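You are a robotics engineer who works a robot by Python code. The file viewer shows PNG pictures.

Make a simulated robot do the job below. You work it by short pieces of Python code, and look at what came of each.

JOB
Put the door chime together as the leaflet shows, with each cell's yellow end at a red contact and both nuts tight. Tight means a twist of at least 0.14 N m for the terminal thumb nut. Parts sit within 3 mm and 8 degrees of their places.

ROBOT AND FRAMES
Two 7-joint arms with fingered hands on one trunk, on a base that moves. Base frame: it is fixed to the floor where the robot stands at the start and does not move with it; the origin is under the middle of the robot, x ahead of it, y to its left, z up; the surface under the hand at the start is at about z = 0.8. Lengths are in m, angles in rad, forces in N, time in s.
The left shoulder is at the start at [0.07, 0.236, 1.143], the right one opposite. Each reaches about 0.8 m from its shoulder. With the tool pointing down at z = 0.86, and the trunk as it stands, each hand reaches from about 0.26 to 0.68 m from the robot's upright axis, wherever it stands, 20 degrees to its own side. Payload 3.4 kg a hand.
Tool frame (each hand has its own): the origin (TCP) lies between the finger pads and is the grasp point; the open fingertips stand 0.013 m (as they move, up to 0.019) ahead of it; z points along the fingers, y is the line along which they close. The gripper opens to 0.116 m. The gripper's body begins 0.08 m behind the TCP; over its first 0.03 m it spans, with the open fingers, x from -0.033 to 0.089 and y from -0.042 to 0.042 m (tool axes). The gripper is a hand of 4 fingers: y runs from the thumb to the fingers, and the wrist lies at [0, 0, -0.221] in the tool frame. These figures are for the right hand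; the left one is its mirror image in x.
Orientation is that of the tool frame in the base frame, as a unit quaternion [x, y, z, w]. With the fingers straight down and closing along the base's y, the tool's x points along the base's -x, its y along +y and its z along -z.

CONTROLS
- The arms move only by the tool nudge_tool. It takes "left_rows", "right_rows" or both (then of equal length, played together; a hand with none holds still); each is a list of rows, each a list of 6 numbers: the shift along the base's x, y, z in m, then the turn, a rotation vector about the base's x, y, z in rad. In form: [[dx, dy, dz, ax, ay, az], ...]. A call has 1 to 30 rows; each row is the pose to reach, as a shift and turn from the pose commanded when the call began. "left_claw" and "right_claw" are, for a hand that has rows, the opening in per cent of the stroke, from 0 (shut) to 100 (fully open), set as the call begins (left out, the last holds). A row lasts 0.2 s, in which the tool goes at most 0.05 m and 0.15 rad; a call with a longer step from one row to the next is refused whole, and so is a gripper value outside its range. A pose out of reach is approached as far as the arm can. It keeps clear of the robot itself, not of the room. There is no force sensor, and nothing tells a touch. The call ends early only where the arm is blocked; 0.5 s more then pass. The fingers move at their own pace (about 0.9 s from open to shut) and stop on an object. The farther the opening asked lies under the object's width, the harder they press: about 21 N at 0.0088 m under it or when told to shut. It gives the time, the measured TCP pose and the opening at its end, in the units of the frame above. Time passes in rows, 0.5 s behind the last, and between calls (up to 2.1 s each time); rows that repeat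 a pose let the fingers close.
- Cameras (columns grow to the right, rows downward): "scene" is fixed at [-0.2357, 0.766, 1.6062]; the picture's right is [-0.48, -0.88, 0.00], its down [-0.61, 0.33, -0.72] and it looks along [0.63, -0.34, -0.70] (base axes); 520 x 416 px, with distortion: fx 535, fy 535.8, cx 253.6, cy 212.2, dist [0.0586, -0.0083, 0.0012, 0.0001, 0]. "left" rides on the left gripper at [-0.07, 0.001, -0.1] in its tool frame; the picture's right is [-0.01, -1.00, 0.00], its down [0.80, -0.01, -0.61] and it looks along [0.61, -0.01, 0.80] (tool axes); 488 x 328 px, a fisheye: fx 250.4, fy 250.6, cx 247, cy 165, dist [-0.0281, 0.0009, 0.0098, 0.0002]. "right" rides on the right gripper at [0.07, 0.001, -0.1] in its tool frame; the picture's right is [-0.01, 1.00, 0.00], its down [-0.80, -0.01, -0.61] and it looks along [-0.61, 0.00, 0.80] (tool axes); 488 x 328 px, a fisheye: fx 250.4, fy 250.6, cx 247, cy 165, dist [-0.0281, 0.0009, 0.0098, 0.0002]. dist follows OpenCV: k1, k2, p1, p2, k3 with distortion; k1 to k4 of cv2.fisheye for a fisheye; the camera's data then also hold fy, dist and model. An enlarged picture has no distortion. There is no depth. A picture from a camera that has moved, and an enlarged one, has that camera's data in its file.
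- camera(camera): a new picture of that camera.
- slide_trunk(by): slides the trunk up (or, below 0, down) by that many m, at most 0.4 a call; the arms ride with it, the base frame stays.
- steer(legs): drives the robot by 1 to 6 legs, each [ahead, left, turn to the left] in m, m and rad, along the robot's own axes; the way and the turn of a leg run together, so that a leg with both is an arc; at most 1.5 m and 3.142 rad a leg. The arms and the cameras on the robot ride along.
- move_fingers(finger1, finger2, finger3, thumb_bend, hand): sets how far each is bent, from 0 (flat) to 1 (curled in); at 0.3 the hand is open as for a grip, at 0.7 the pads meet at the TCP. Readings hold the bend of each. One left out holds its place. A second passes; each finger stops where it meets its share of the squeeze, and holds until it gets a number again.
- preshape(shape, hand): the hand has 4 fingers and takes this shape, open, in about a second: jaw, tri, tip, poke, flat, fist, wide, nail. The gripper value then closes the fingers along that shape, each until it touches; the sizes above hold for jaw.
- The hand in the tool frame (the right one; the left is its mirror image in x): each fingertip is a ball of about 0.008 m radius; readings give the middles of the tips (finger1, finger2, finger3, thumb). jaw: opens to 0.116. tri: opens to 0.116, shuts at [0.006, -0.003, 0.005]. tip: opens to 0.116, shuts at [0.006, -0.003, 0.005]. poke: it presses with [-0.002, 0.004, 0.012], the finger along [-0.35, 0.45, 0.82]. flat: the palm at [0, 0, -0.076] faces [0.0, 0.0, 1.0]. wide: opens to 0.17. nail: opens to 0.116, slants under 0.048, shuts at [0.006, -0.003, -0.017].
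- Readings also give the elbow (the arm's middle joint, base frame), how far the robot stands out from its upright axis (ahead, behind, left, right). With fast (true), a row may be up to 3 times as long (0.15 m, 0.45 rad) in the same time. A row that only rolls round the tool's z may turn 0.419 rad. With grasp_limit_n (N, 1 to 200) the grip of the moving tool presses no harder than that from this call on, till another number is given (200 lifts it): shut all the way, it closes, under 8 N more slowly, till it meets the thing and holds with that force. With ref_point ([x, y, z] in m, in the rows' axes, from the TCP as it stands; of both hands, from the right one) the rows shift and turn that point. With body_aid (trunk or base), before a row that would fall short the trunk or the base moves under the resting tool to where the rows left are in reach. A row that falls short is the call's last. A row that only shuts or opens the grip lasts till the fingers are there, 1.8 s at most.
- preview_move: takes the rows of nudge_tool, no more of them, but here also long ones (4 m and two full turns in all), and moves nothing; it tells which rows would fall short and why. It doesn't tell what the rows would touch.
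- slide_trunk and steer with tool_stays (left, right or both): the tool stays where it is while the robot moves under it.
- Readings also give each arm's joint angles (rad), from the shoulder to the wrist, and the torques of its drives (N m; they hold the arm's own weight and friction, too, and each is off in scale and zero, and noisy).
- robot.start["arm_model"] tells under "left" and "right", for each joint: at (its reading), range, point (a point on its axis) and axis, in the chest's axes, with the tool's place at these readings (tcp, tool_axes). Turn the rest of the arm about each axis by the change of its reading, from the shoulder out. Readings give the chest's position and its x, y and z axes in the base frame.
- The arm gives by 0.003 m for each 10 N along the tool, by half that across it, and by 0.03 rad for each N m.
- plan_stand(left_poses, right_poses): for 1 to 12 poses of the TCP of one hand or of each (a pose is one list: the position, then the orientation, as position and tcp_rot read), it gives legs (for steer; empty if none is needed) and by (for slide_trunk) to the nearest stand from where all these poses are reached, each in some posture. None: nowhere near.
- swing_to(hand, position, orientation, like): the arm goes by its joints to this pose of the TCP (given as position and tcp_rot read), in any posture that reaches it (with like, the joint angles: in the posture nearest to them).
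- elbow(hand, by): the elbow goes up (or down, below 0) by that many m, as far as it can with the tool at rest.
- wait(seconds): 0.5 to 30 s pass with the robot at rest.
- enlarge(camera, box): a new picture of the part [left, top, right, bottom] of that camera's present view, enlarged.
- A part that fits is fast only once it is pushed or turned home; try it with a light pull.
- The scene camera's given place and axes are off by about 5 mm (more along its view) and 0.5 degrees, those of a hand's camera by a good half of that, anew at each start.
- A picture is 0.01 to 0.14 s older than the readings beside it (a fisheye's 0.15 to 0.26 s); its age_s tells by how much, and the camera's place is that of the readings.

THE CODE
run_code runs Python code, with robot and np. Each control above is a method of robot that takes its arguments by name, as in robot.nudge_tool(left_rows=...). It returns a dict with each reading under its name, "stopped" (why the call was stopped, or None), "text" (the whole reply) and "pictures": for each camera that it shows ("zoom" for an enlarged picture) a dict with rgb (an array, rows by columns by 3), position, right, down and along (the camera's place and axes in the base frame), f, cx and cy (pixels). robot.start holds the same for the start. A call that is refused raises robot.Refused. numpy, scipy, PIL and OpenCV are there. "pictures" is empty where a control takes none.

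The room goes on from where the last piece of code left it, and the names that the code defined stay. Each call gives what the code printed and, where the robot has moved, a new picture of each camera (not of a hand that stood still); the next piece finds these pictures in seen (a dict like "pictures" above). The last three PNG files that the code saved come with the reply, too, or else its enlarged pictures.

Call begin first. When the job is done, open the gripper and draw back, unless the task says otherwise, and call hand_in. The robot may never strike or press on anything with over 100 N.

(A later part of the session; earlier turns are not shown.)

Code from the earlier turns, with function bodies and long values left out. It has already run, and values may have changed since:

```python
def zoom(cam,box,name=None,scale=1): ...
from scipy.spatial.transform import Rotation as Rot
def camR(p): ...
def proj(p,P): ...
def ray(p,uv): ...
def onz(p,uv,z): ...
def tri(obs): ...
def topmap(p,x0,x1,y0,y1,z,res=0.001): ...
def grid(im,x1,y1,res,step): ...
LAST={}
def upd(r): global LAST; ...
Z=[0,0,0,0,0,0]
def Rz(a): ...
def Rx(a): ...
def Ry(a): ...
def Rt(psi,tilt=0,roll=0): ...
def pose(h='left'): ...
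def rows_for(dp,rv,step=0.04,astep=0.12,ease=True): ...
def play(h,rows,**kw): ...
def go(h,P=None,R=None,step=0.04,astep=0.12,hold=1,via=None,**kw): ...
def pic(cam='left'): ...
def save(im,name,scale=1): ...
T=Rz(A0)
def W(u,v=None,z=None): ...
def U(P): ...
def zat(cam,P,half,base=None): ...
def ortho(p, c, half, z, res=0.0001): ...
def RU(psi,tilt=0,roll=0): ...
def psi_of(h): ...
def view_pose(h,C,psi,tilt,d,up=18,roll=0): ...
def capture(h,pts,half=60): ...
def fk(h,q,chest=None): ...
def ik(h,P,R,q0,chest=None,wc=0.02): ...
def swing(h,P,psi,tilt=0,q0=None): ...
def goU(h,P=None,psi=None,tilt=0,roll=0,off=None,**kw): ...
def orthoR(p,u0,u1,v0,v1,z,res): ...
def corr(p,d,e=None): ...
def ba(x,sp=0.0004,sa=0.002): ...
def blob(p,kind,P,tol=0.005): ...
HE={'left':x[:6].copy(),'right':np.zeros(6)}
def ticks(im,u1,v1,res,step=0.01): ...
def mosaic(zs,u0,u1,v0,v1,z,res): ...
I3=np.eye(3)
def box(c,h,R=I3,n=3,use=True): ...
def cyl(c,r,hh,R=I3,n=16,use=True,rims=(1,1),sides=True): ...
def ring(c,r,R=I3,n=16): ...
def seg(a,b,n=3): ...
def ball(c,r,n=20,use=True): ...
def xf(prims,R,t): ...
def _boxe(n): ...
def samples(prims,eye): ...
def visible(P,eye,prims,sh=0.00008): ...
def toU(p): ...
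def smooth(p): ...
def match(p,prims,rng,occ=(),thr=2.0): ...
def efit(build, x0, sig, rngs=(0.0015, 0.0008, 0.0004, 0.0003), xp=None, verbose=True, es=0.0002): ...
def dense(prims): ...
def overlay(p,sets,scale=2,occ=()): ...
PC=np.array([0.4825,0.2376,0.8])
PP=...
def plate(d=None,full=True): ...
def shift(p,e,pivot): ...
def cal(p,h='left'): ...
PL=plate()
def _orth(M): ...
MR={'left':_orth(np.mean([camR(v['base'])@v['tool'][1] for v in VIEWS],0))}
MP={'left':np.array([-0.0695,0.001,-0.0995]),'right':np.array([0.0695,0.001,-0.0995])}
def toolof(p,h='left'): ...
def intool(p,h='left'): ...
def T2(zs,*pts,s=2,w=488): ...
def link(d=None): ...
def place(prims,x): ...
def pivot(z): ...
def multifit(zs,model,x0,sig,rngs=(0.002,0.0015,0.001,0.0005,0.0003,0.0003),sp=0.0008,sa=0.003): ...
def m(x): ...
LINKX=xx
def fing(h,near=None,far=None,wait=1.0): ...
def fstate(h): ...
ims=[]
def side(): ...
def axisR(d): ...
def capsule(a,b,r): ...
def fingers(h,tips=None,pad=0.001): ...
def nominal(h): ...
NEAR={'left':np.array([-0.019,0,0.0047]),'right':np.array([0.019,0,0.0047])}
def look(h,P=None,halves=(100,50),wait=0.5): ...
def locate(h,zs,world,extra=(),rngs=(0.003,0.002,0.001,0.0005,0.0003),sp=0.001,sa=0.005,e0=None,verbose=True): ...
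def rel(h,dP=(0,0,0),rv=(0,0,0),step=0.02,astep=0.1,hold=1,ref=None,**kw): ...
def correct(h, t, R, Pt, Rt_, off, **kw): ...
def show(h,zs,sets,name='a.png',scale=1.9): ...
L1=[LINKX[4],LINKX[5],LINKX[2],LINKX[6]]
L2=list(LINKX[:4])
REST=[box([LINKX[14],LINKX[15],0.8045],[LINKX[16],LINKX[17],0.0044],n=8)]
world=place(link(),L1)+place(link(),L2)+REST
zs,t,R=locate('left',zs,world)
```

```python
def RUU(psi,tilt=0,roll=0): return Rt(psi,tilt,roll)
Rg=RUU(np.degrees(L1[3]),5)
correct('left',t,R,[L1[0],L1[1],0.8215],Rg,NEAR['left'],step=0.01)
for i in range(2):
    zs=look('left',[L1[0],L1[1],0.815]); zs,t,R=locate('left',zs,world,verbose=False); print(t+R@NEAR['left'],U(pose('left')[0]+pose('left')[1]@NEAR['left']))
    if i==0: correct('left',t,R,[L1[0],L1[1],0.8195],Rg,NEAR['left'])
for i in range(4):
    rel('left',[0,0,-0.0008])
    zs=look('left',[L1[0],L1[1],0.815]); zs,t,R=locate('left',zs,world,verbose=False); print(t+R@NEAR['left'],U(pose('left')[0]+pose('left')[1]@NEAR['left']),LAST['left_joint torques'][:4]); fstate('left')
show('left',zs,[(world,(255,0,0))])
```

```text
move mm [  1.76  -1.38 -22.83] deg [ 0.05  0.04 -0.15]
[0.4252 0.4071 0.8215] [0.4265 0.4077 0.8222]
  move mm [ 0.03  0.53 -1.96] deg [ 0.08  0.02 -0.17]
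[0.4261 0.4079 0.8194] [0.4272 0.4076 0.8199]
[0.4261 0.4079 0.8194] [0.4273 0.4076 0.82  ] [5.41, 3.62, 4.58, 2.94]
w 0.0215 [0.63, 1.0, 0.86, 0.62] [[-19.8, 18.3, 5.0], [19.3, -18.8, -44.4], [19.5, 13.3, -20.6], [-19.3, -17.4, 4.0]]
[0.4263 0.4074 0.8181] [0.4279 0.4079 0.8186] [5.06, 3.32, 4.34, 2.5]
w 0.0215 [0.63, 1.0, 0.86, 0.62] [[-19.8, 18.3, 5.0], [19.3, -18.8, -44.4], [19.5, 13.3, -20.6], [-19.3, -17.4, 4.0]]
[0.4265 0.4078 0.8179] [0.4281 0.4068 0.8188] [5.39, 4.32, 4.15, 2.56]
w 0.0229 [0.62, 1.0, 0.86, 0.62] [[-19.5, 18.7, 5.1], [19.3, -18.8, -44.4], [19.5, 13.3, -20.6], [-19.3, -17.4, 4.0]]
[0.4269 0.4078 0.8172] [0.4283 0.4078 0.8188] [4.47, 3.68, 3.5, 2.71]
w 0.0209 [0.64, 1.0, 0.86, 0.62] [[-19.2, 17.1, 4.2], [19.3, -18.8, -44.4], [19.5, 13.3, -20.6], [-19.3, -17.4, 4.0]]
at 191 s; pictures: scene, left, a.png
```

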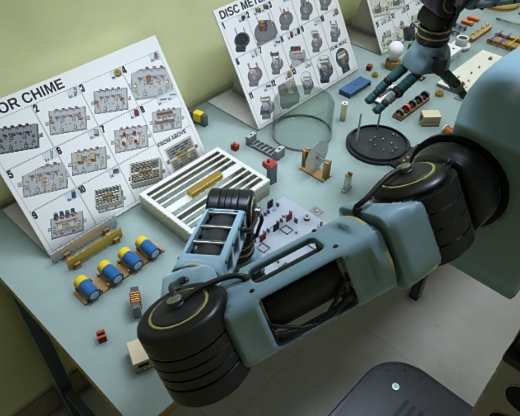

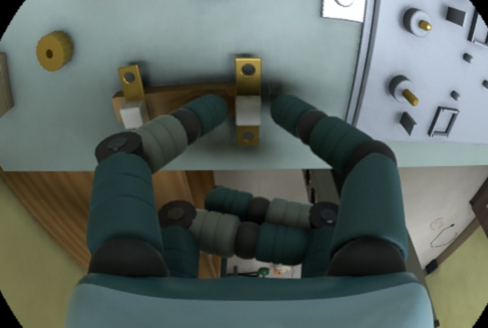

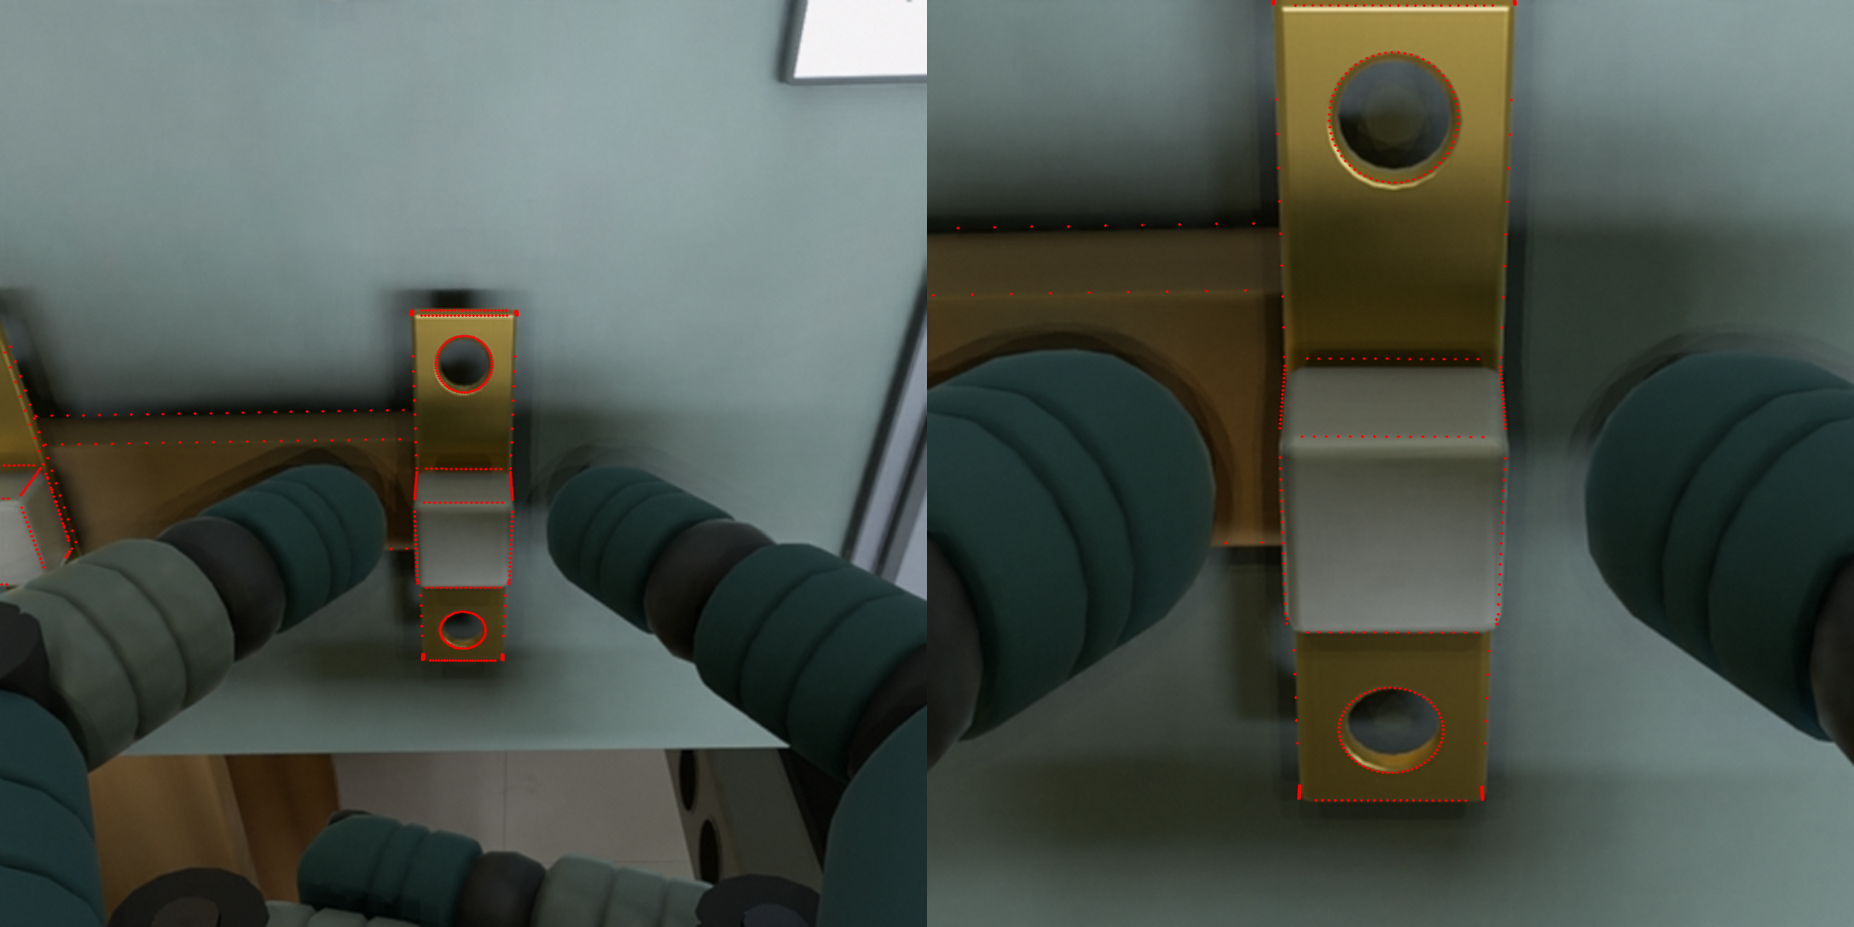

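```python
def p6(prims,x,Rb=I3): return xf(prims,Rot.from_rotvec(x[3:6]).as_matrix()@Rb,np.array(x[:3]))
def inhand(h,zs,prims,t0,R0_,sp=0.0015,sa=0.08,rngs=(0.002,0.0015,0.001,0.0005,0.0003,0.0003),occ=()):
    zt=[intool(z,h) for z in zs]; F=fingers(h,pad=0)+list(occ)
    x,sd=efit(lambda x:[(z,p6(prims,x,R0_),F) for z in zt],np.r_[t0,0,0,0],np.r_[np.ones(3)*sp,np.ones(3)*sa],rngs)
    print('  in hand mm',(x[:3]*1000).round(2),'turned deg',np.degrees(x[3:]).round(1),'sd',(sd[:3]*1000).round(2),np.degrees(sd[3:]).round(2))
    return x[:3],Rot.from_rotvec(x[3:]).as_matrix()@R0_
upd(robot.nudge_tool(left_rows=[Z],grasp_limit_n=12))
th=R.T@(np.array(L1[:3])-t); Rh=R.T@Rz(np.degrees(L1[3])); print(th)
fing('left',0.72,wait=1.5); fstate('left')
rel('left',[0,0,0.02],step=0.005); fstate('left')
zs=look('left',halves=(100,60))
th,Rh=inhand('left',zs,link(),th,Rh)
t,R=toolof(zs[0]); show('left',zs,[(xf(xf(link(),Rh,th),R,t),(255,0,0))])
print(Rot.from_matrix(R@Rh).as_euler('xyz',degrees=True))
```

```text
[-0.018  -0.0002  0.0131]
w 0.0112 [0.63, 1.0, 0.86, 0.68] [[-18.9, 18.3, 5.4], [19.3, -18.8, -44.4], [18.4, 12.0, -19.0], [-19.2, -8.4, 3.2]]
w 0.0103 [0.62, 1.0, 0.86, 0.71] [[-17.8, 19.2, 5.3], [19.3, -18.8, -44.4], [18.4, 12.0, -19.0], [-18.0, -6.3, 3.7]]
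efit n 72 med mm 0.146
  in hand mm [-18.41  -0.41  13.04] turned deg [ 1.1 -2.3 -0.4] sd [0.3  0.12 0.75] [3.01 0.64 0.38]
[-1.2138 -1.9398 -0.7553]
at 197 s; pictures: scene, left, a.png
```

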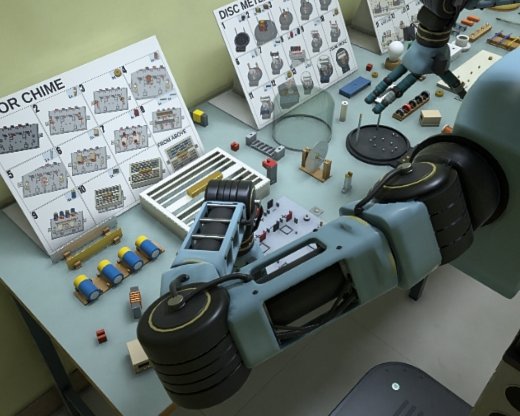

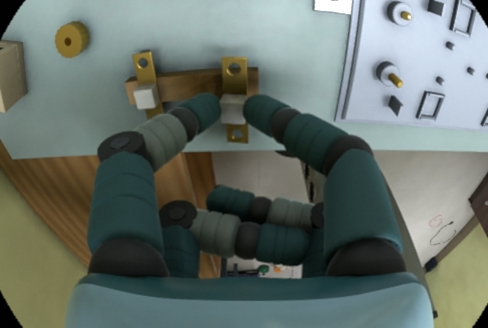

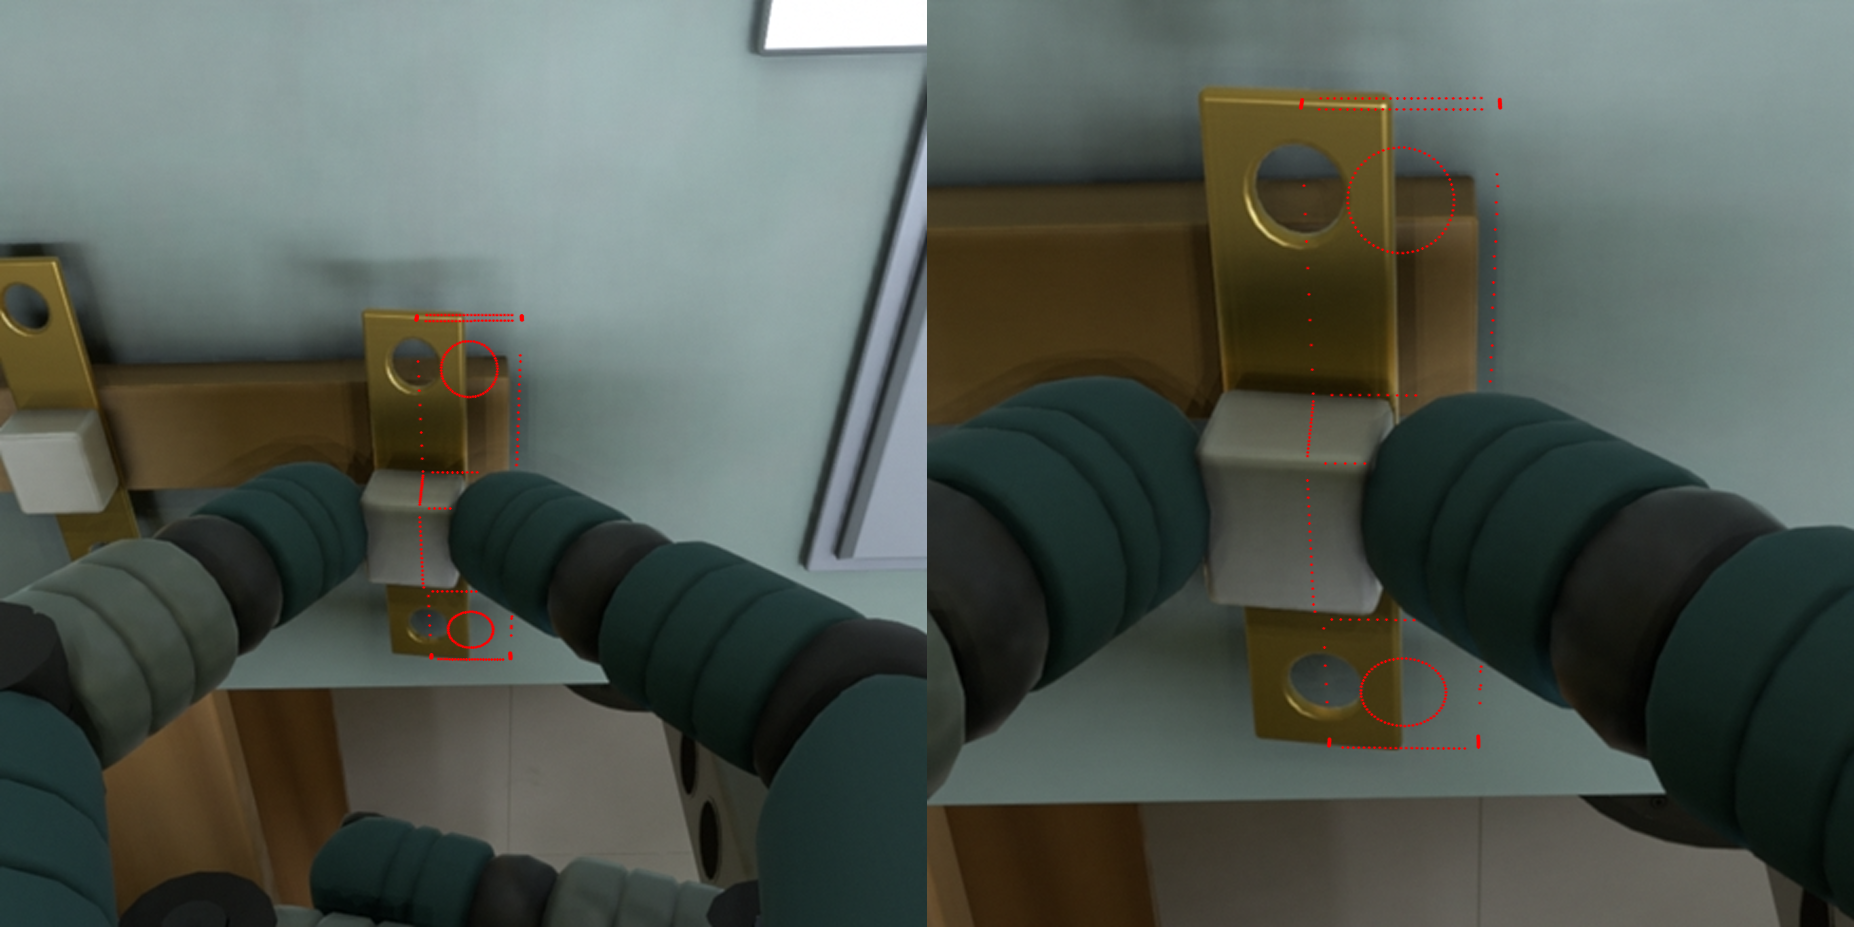

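```python
th,Rh=inhand('left',zs,link(),np.array([-0.018,0.005,0.013]),R.T@Rz(np.degrees(L1[3])),sp=0.003,sa=0.15)
show('left',zs,[(xf(xf(link(),Rh,th),R,t),(255,0,0))])
print(Rot.from_matrix(R@Rh).as_euler('xyz',degrees=True))
upd(robot.wait(seconds=3)); fstate('left')
zs=look('left',halves=(100,60)); th,Rh=inhand('left',zs,link(),th,Rh); t,R=toolof(zs[0]);print(Rot.from_matrix(R@Rh).as_euler('xyz',degrees=True))
```

```text
efit n 188 med mm 0.076
  in hand mm [-18.47   5.67  13.44] turned deg [ 7.1 -2.3  0.2] sd [0.14 0.05 0.32] [0.7  0.28 0.12]
[-7.0715 -2.2483 -0.4937]
w 0.0103 [0.61, 1.0, 0.86, 0.7] [[-17.8, 19.2, 5.3], [19.3, -18.8, -44.4], [18.4, 12.0, -19.0], [-19.1, -4.9, 4.0]]
efit n 188 med mm 0.082
  in hand mm [-18.48   5.67  13.41] turned deg [ 0. -0. -0.] sd [0.13 0.04 0.31] [0.68 0.27 0.12]
[-7.0936 -2.2733 -0.4925]
at 201 s; pictures: scene, a.png
```

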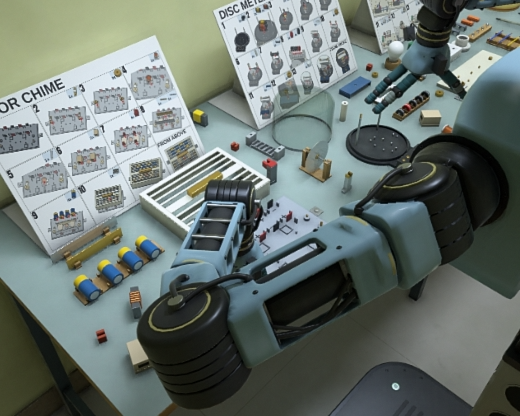

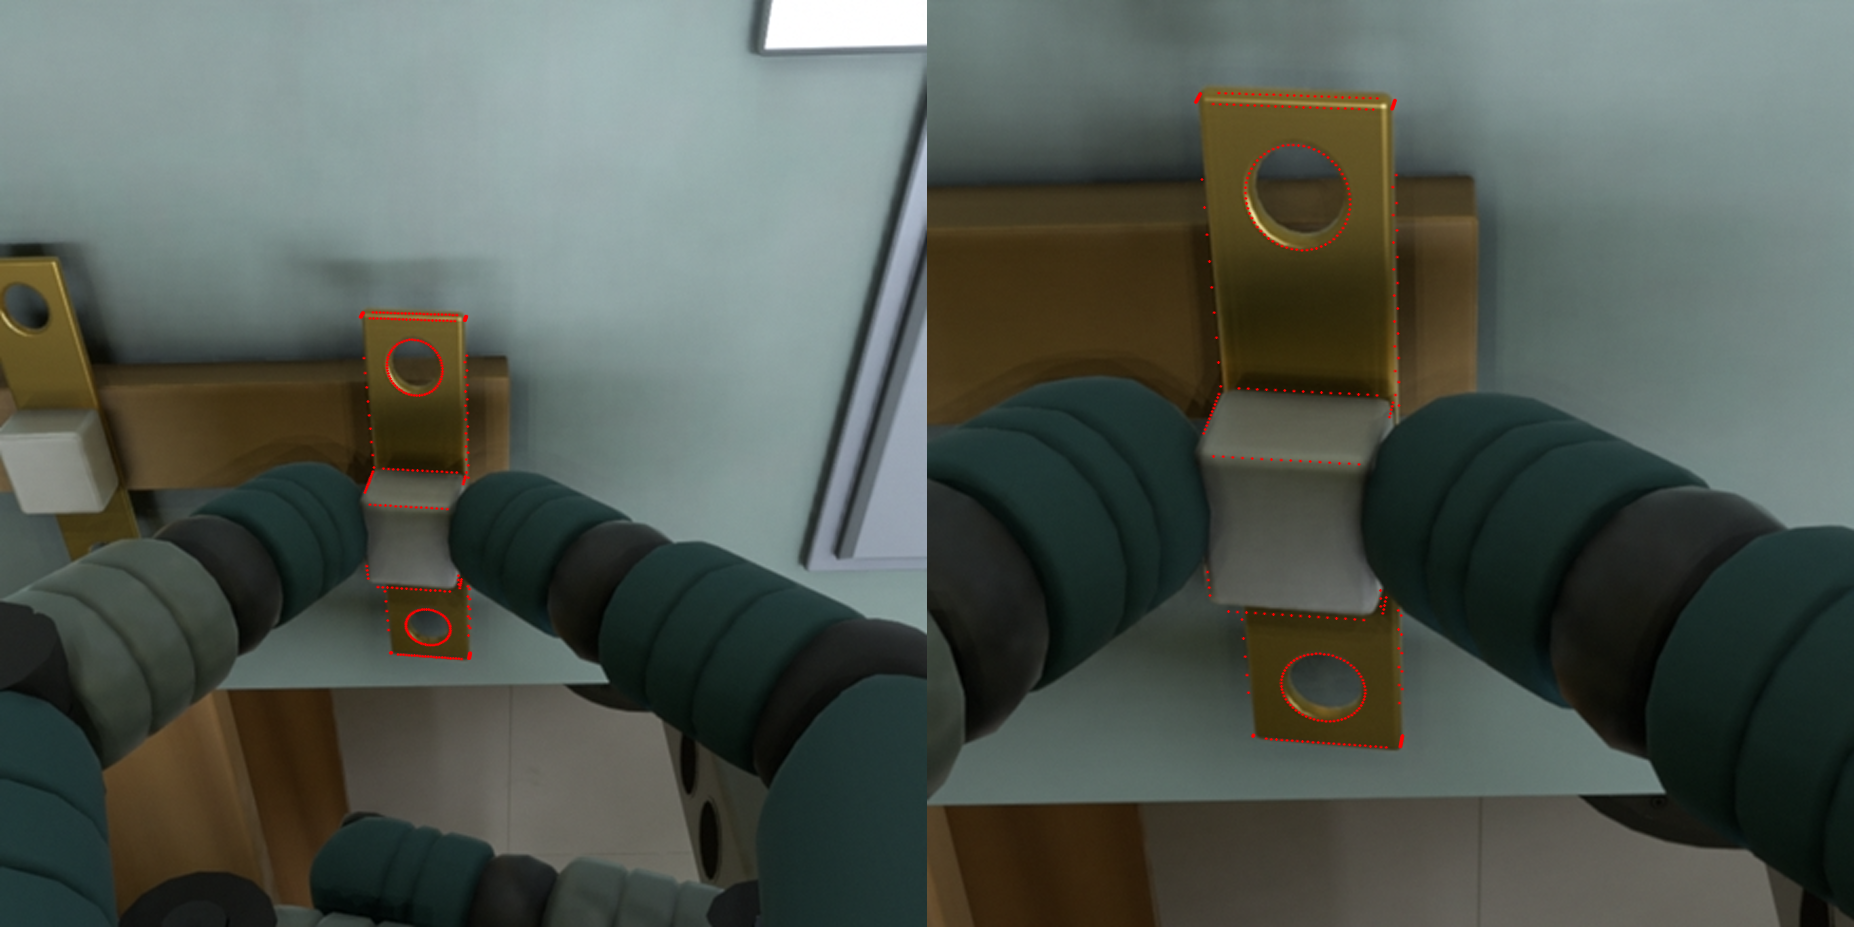

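```python
class Held: pass
def hold(h,prims,th,Rh):
    H=Held(); H.h=h;H.prims=prims;H.th=np.array(th);H.Rh=Rh; return H
def sense(H,world,halves=(120,60),P=None,refit=True,sa=0.05,verbose=False,**kw):
    h=H.h; zs=look(h,P,halves)
    if refit: H.th,H.Rh=inhand(h,zs,H.prims,H.th,H.Rh,sa=sa,**kw)
    zs,t,R=locate(h,zs,world,extra=xf(H.prims,H.Rh,H.th),verbose=verbose)
    H.zs,H.t,H.R=zs,t,R; H.P=t+R@H.th; H.Rp=R@H.Rh; H.world=world
    print('PART at',(H.P*1000).round(2),'rpy',Rot.from_matrix(H.Rp).as_euler('xyz',degrees=True).round(1))
def bring(H,P,Rp=I3,**kw):
    r=correct(H.h,H.t,H.R,P,Rp@H.Rh.T,H.th,**kw); H.R=Rp@H.Rh.T; H.t=np.array(P)-H.R@H.th; return r
def blind(H):
    t,R=pose(H.h); H.t,H.R=U(t),T.T@R
def showH(H,name='a.png',scale=1.9): show(H.h,H.zs,[(H.world,(0,255,0)),(xf(H.prims,H.Rp,H.P),(255,0,0))],name,scale)
H=hold('left',link(),th,Rh)
ZP=PC[2]+(PP['zt']+PP['hpost'])/1000
TL=[np.array([PC[0]+(PP['ap']+PP['at'])/2000,PC[1]+s*0.088,ZP]) for s in(-1,1)]
rel('left',[0,0,0.03]); blind(H); bring(H,TL[0]+[0,0,0.05],step=0.03); blind(H); bring(H,TL[0]+[0,0,0.022])
sense(H,PL,verbose=True); bring(H,TL[0]+[0,0,0.016]); sense(H,PL); print(TL[0]); showH(H)
```

```text
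move mm [  34.11 -264.22    6.44] deg [7.28 2.34 0.72]
  move mm [ -0.78  -0.73 -30.52] deg [-0.34  0.07 -0.03]
efit n 190 med mm 0.110
  in hand mm [-18.     5.95  15.34] turned deg [0.6 0.7 0.1] sd [0.14 0.05 0.33] [0.65 0.35 0.13]
efit n 241 med mm 0.130
  cam shift mm [-0.2 -0.8 -0.5] deg [0.05 0.07 0.06] sd [0.1  0.11 0.17]
PART at [458.57 150.21 832.02] rpy [-0.8  1.   0.3]
  move mm [ 0.19 -0.61 -1.91] deg [ 0.82 -1.05 -0.28]
efit n 190 med mm 0.117
  in hand mm [-17.8    5.87  15.76] turned deg [0.3 0.4 0.2] sd [0.14 0.05 0.32] [0.68 0.34 0.13]
PART at [458.41 150.04 829.19] rpy [-0.3  0.5  0.2]
[0.4588 0.1496 0.8141]
at 207 s; pictures: scene, left, a.png
```

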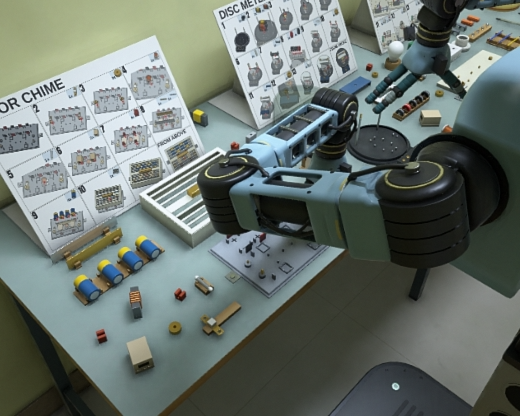

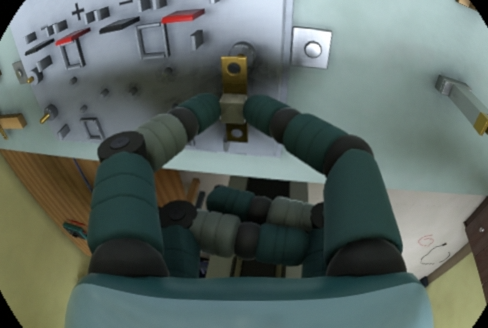

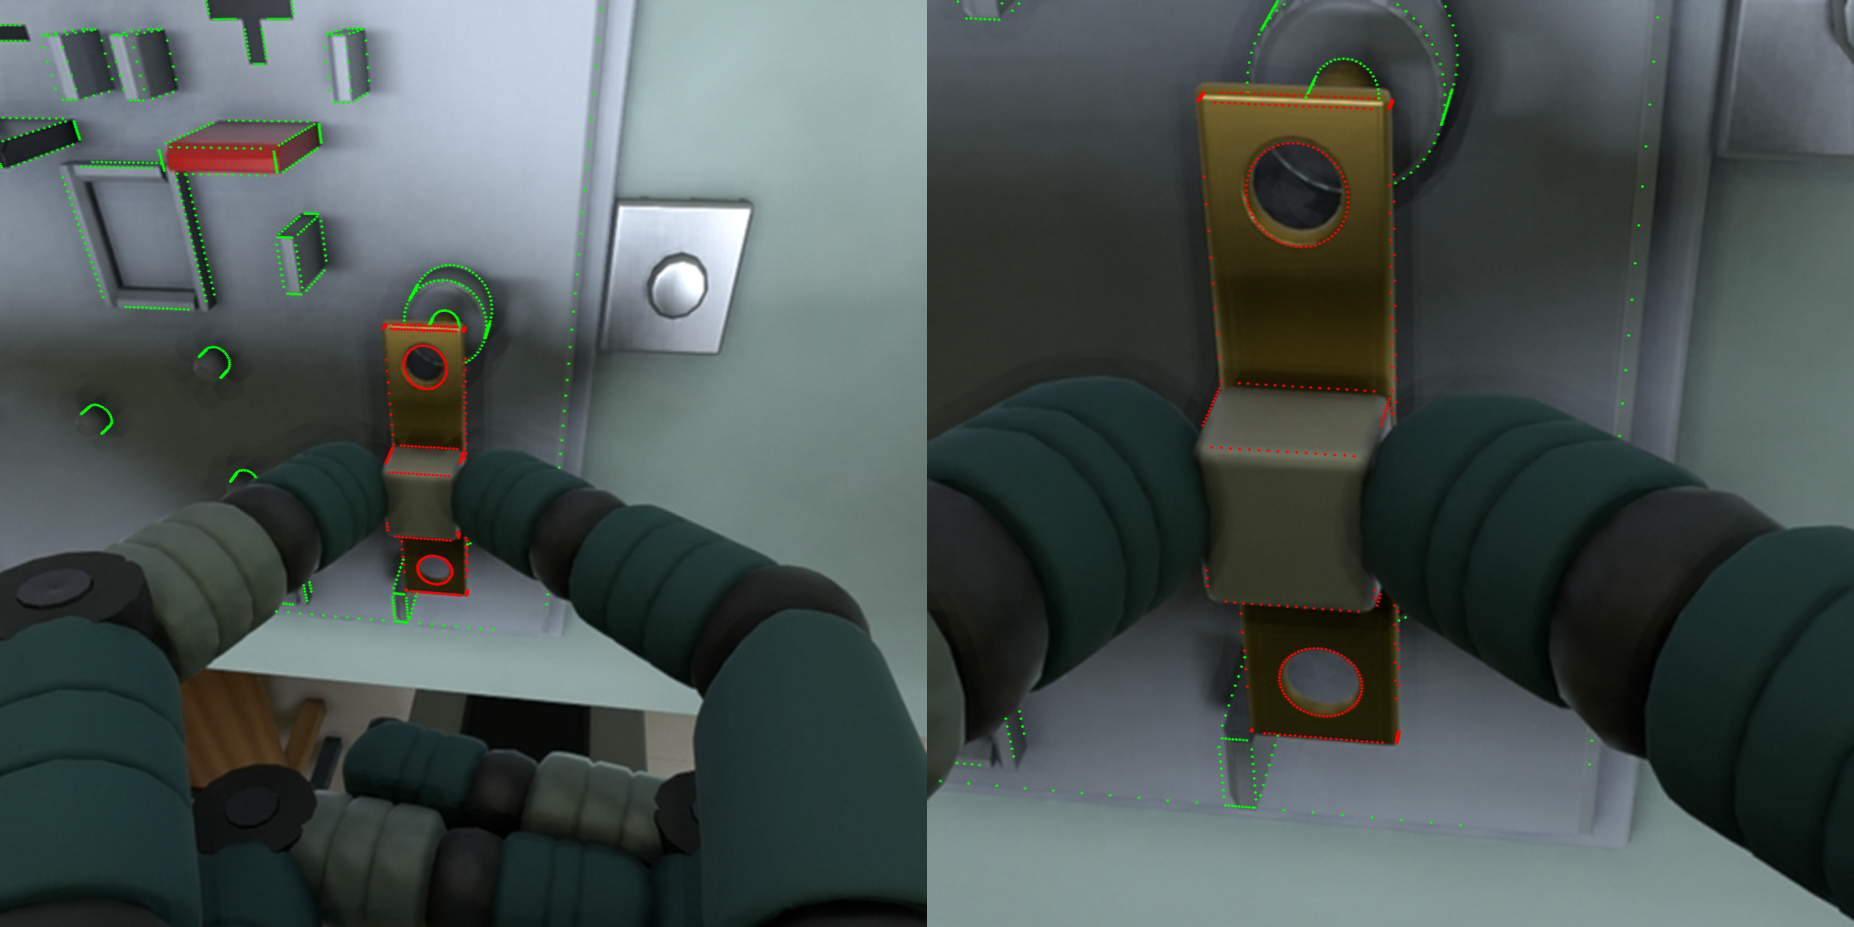

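```python
SPZ=np.array([0.001,0.002,0.00012])
H.th=np.array(th); H.Rh=Rh.copy()
sense(H,PL,sp=SPZ); bring(H,TL[0]+[0,0,0.0135]); sense(H,PL,refit=False); showH(H,'a.png')
bring(H,TL[0]+[0,0,0.009],step=0.002); sense(H,PL,sp=SPZ); showH(H,'b.png'); fstate('left')
```

```text
efit n 183 med mm 0.120
  in hand mm [-18.71   5.88  13.42] turned deg [-1.1 -0.9  0.1] sd [0.06 0.05 0.11] [0.68 0.21 0.13]
PART at [459.55 149.57 831.47] rpy [ 1.7 -1.5 -0.2]
  move mm [-0.79  0.03 -3.85] deg [-1.71  1.54  0.2 ]
PART at [458.54 149.12 827.71] rpy [ 0.  -0.4 -0.2]
  move mm [ 0.22  0.48 -4.6 ] deg [-0.03  0.43  0.22]
efit n 186 med mm 0.129
  in hand mm [-18.67   5.83  13.43] turned deg [ 0.   0.4 -0.2] sd [0.06 0.05 0.11] [0.69 0.23 0.14]
PART at [458.6  150.2  822.03] rpy [-0.2  0.4 -0. ]
w 0.0102 [0.61, 1.0, 0.86, 0.7] [[-17.8, 19.2, 5.3], [19.3, -18.8, -44.4], [18.4, 12.0, -19.0], [-19.1, -4.9, 4.0]]
at 210 s; pictures: scene, left, a.png, b.png
```

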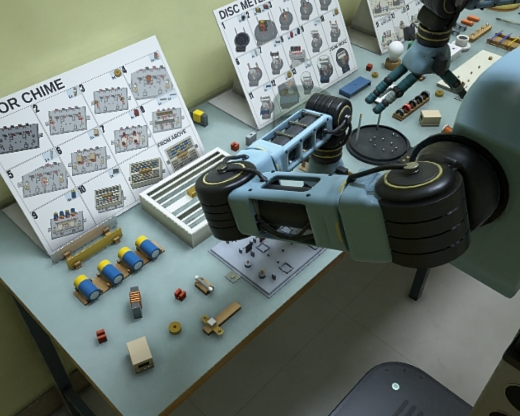

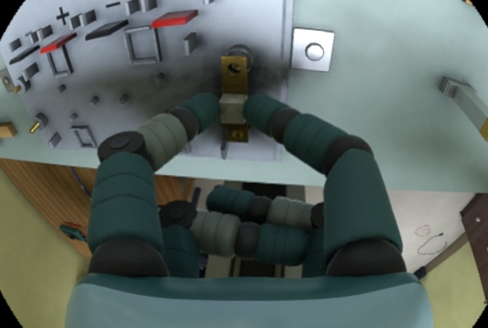

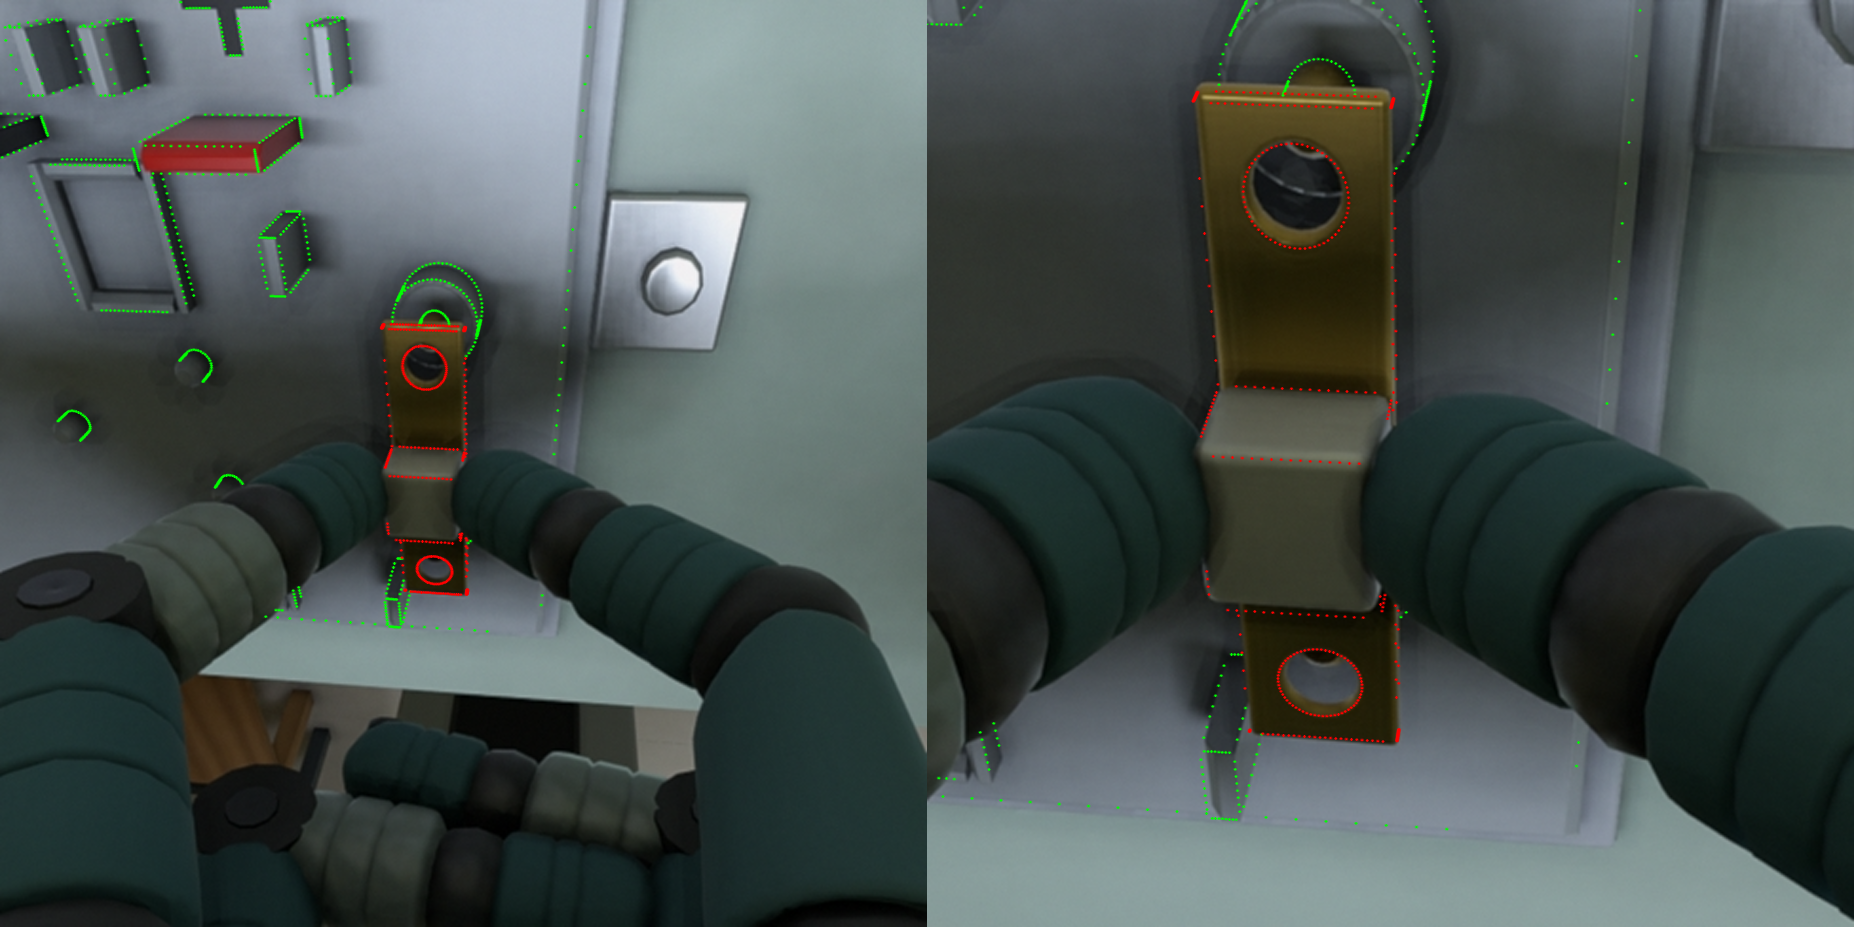

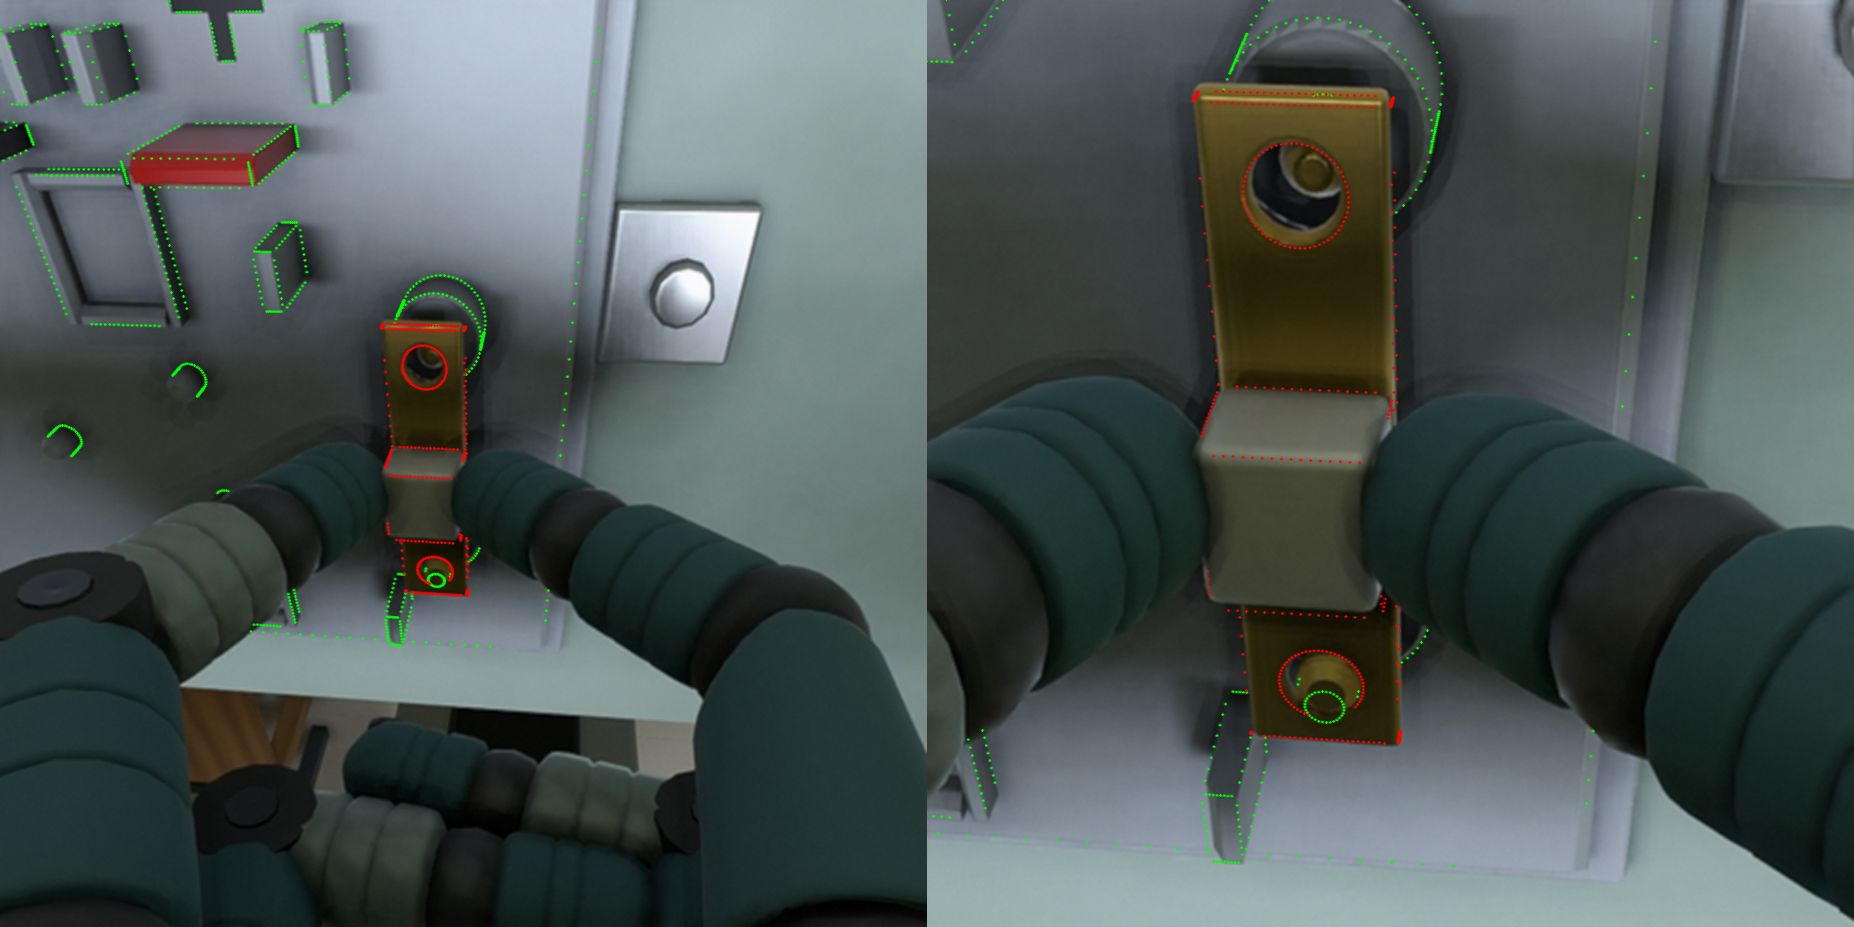

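```python
bring(H,TL[0]+[0,0,0.003],step=0.002); sense(H,PL,sp=SPZ); fstate('left')
bring(H,TL[0]+[0,0,0.0003],step=0.002); sense(H,PL,sp=SPZ); fstate('left'); showH(H,'a.png')
```

```text
move mm [ 0.16 -0.6  -4.92] deg [ 0.2  -0.39  0.04]
efit n 187 med mm 0.120
  in hand mm [-18.75   5.95  13.43] turned deg [-0.6 -0.3  0.5] sd [0.06 0.05 0.12] [0.72 0.27 0.14]
PART at [458.73 149.25 817.11] rpy [ 0.7 -0.1 -0.6]
w 0.0102 [0.61, 1.0, 0.86, 0.7] [[-17.8, 19.2, 5.3], [19.3, -18.8, -44.4], [18.4, 12.0, -19.0], [-19.1, -4.9, 4.0]]
  move mm [ 0.02  0.35 -2.7 ] deg [-0.65  0.12  0.65]
efit n 194 med mm 0.120
  in hand mm [-18.59   6.39  13.44] turned deg [ 0.7 -0.9 -0.1] sd [0.06 0.04 0.12] [0.69 0.26 0.13]
PART at [458.45 149.74 814.76] rpy [-0.7 -0.9  0.5]
w 0.0101 [0.61, 1.0, 0.86, 0.7] [[-17.8, 19.2, 5.3], [19.3, -18.8, -44.4], [18.4, 12.0, -19.0], [-19.1, -4.9, 4.0]]
at 213 s; pictures: scene, left, a.png
```

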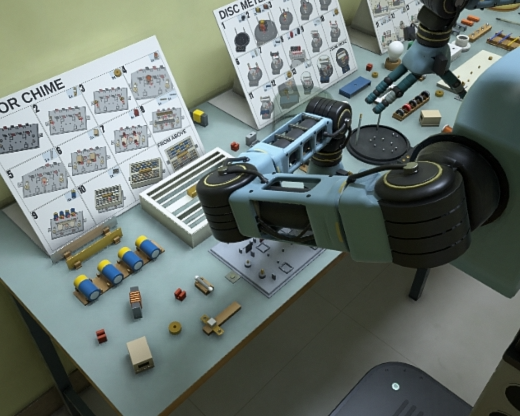

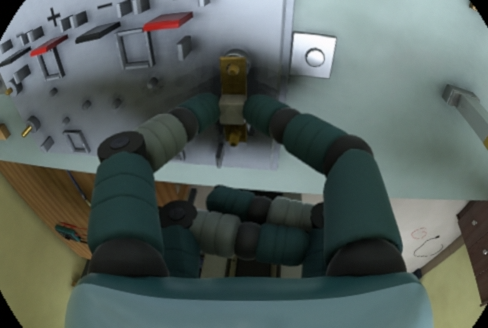

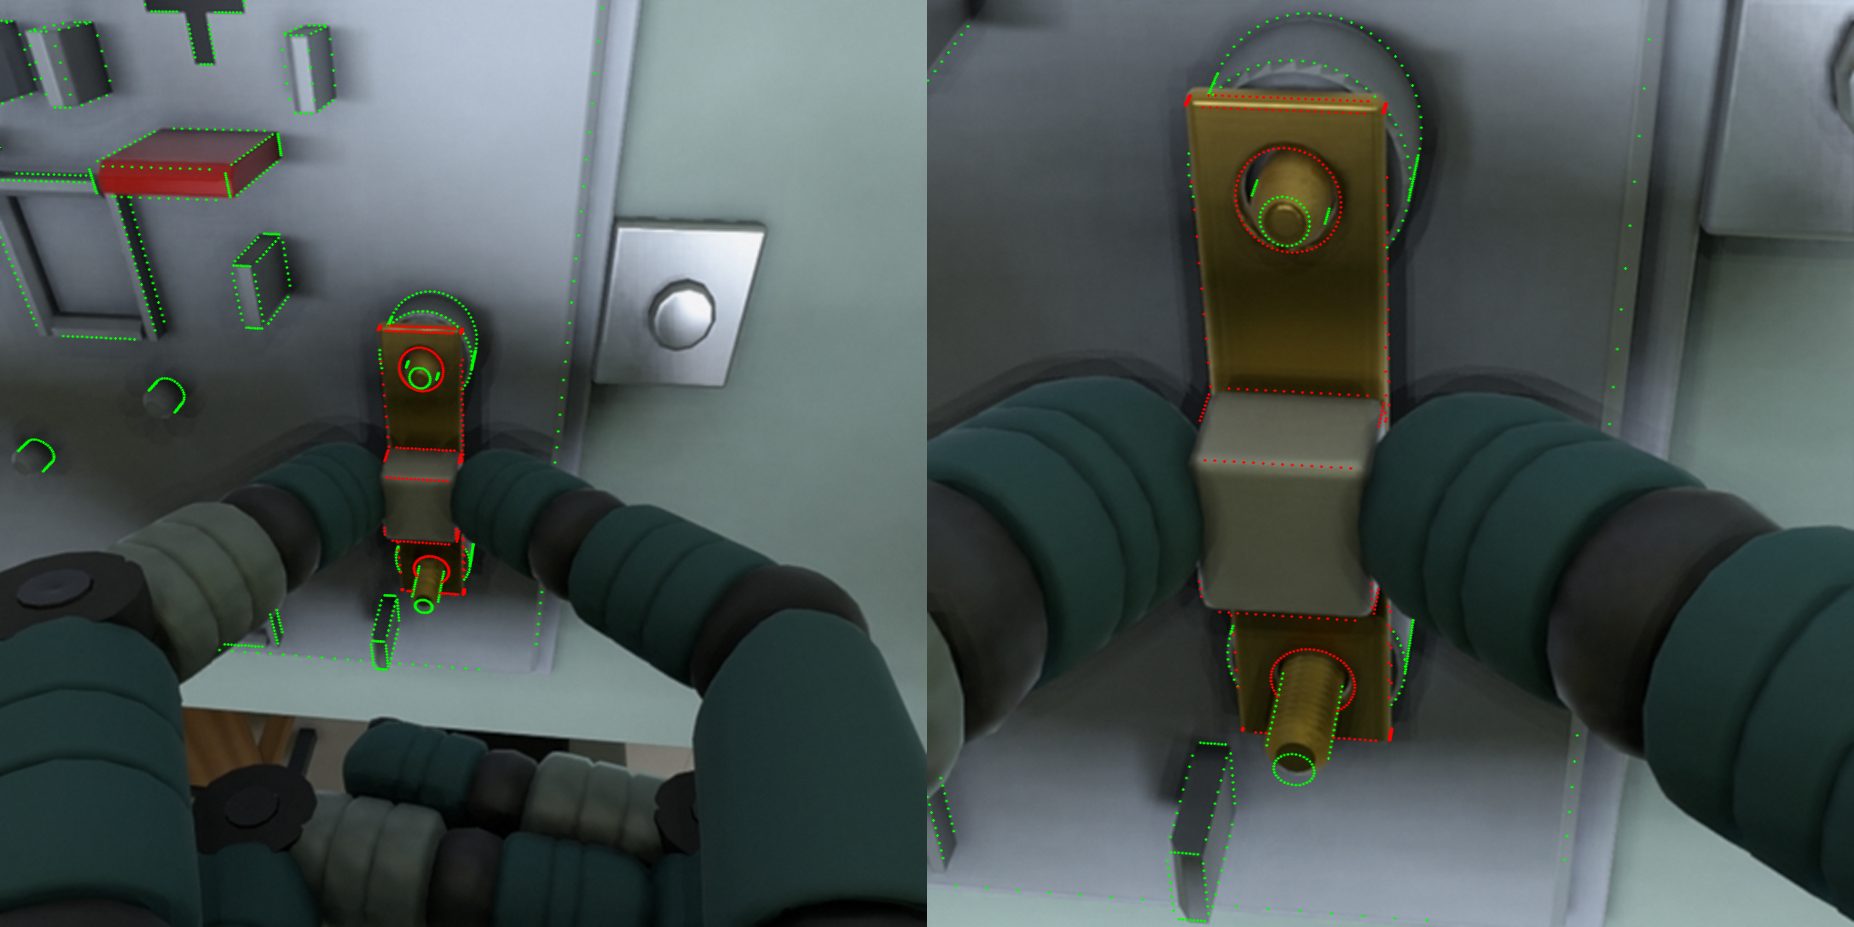

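```python
rel('left',[0,0,-0.0012]); sense(H,PL,sp=SPZ)
upd(robot.move_fingers(hand='left',finger1=0.58,thumb_bend=0.65)); upd(robot.wait(seconds=1)); fstate('left')
rel('left',[0,0,0.035],step=0.008); fing('left',0.63); fstate('left')
def check(h,prims,P,Rp,world,halves=(110,45),sp=0.001,sa=0.03,name='a.png'):
    zs=look(h,P,halves); zs,t,R=locate(h,zs,world+xf(prims,Rp,np.array(P)),verbose=False); oc=xf(fingers(h),R,t)+[dict(q,use=False) for q in world]
    x,sd=efit(lambda x:[(z,p6(prims,x,Rp),oc) for z in zs],np.r_[P,0,0,0],np.r_[np.ones(3)*sp,np.ones(3)*sa])
    print('CHECK offset mm',((x[:3]-P)*1000).round(2),'deg',np.degrees(x[3:]).round(1),'sd',(sd[:3]*1000).round(2))
    if name: show(h,zs,[(world,(0,255,0)),(p6(prims,x,Rp),(255,0,0))],name)
    return x
check('left',link(),TL[0],I3,PL)
```

```text
efit n 192 med mm 0.116
  in hand mm [-17.94   6.67  13.43] turned deg [-0.4  0.5 -0.3] sd [0.06 0.04 0.11] [0.66 0.24 0.12]
PART at [458.02 149.83 813.74] rpy [-0.1 -0.5  0.7]
w 0.027 [0.57, 1.0, 0.86, 0.65] [[-19.6, 26.1, 4.9], [19.3, -18.8, -44.4], [18.4, 12.0, -19.0], [-18.8, -15.3, 5.1]]
w 0.0219 [0.63, 1.0, 0.86, 0.63] [[-18.7, 18.5, 5.8], [19.3, -18.8, -44.4], [18.4, 12.0, -19.0], [-19.4, -18.2, 5.3]]
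efit n 218 med mm 0.135
CHECK offset mm [-0.   -0.11  0.18] deg [-0.3  0.2  0.5] sd [0.14 0.05 0.28]
at 220 s; pictures: scene, left, a.png
```

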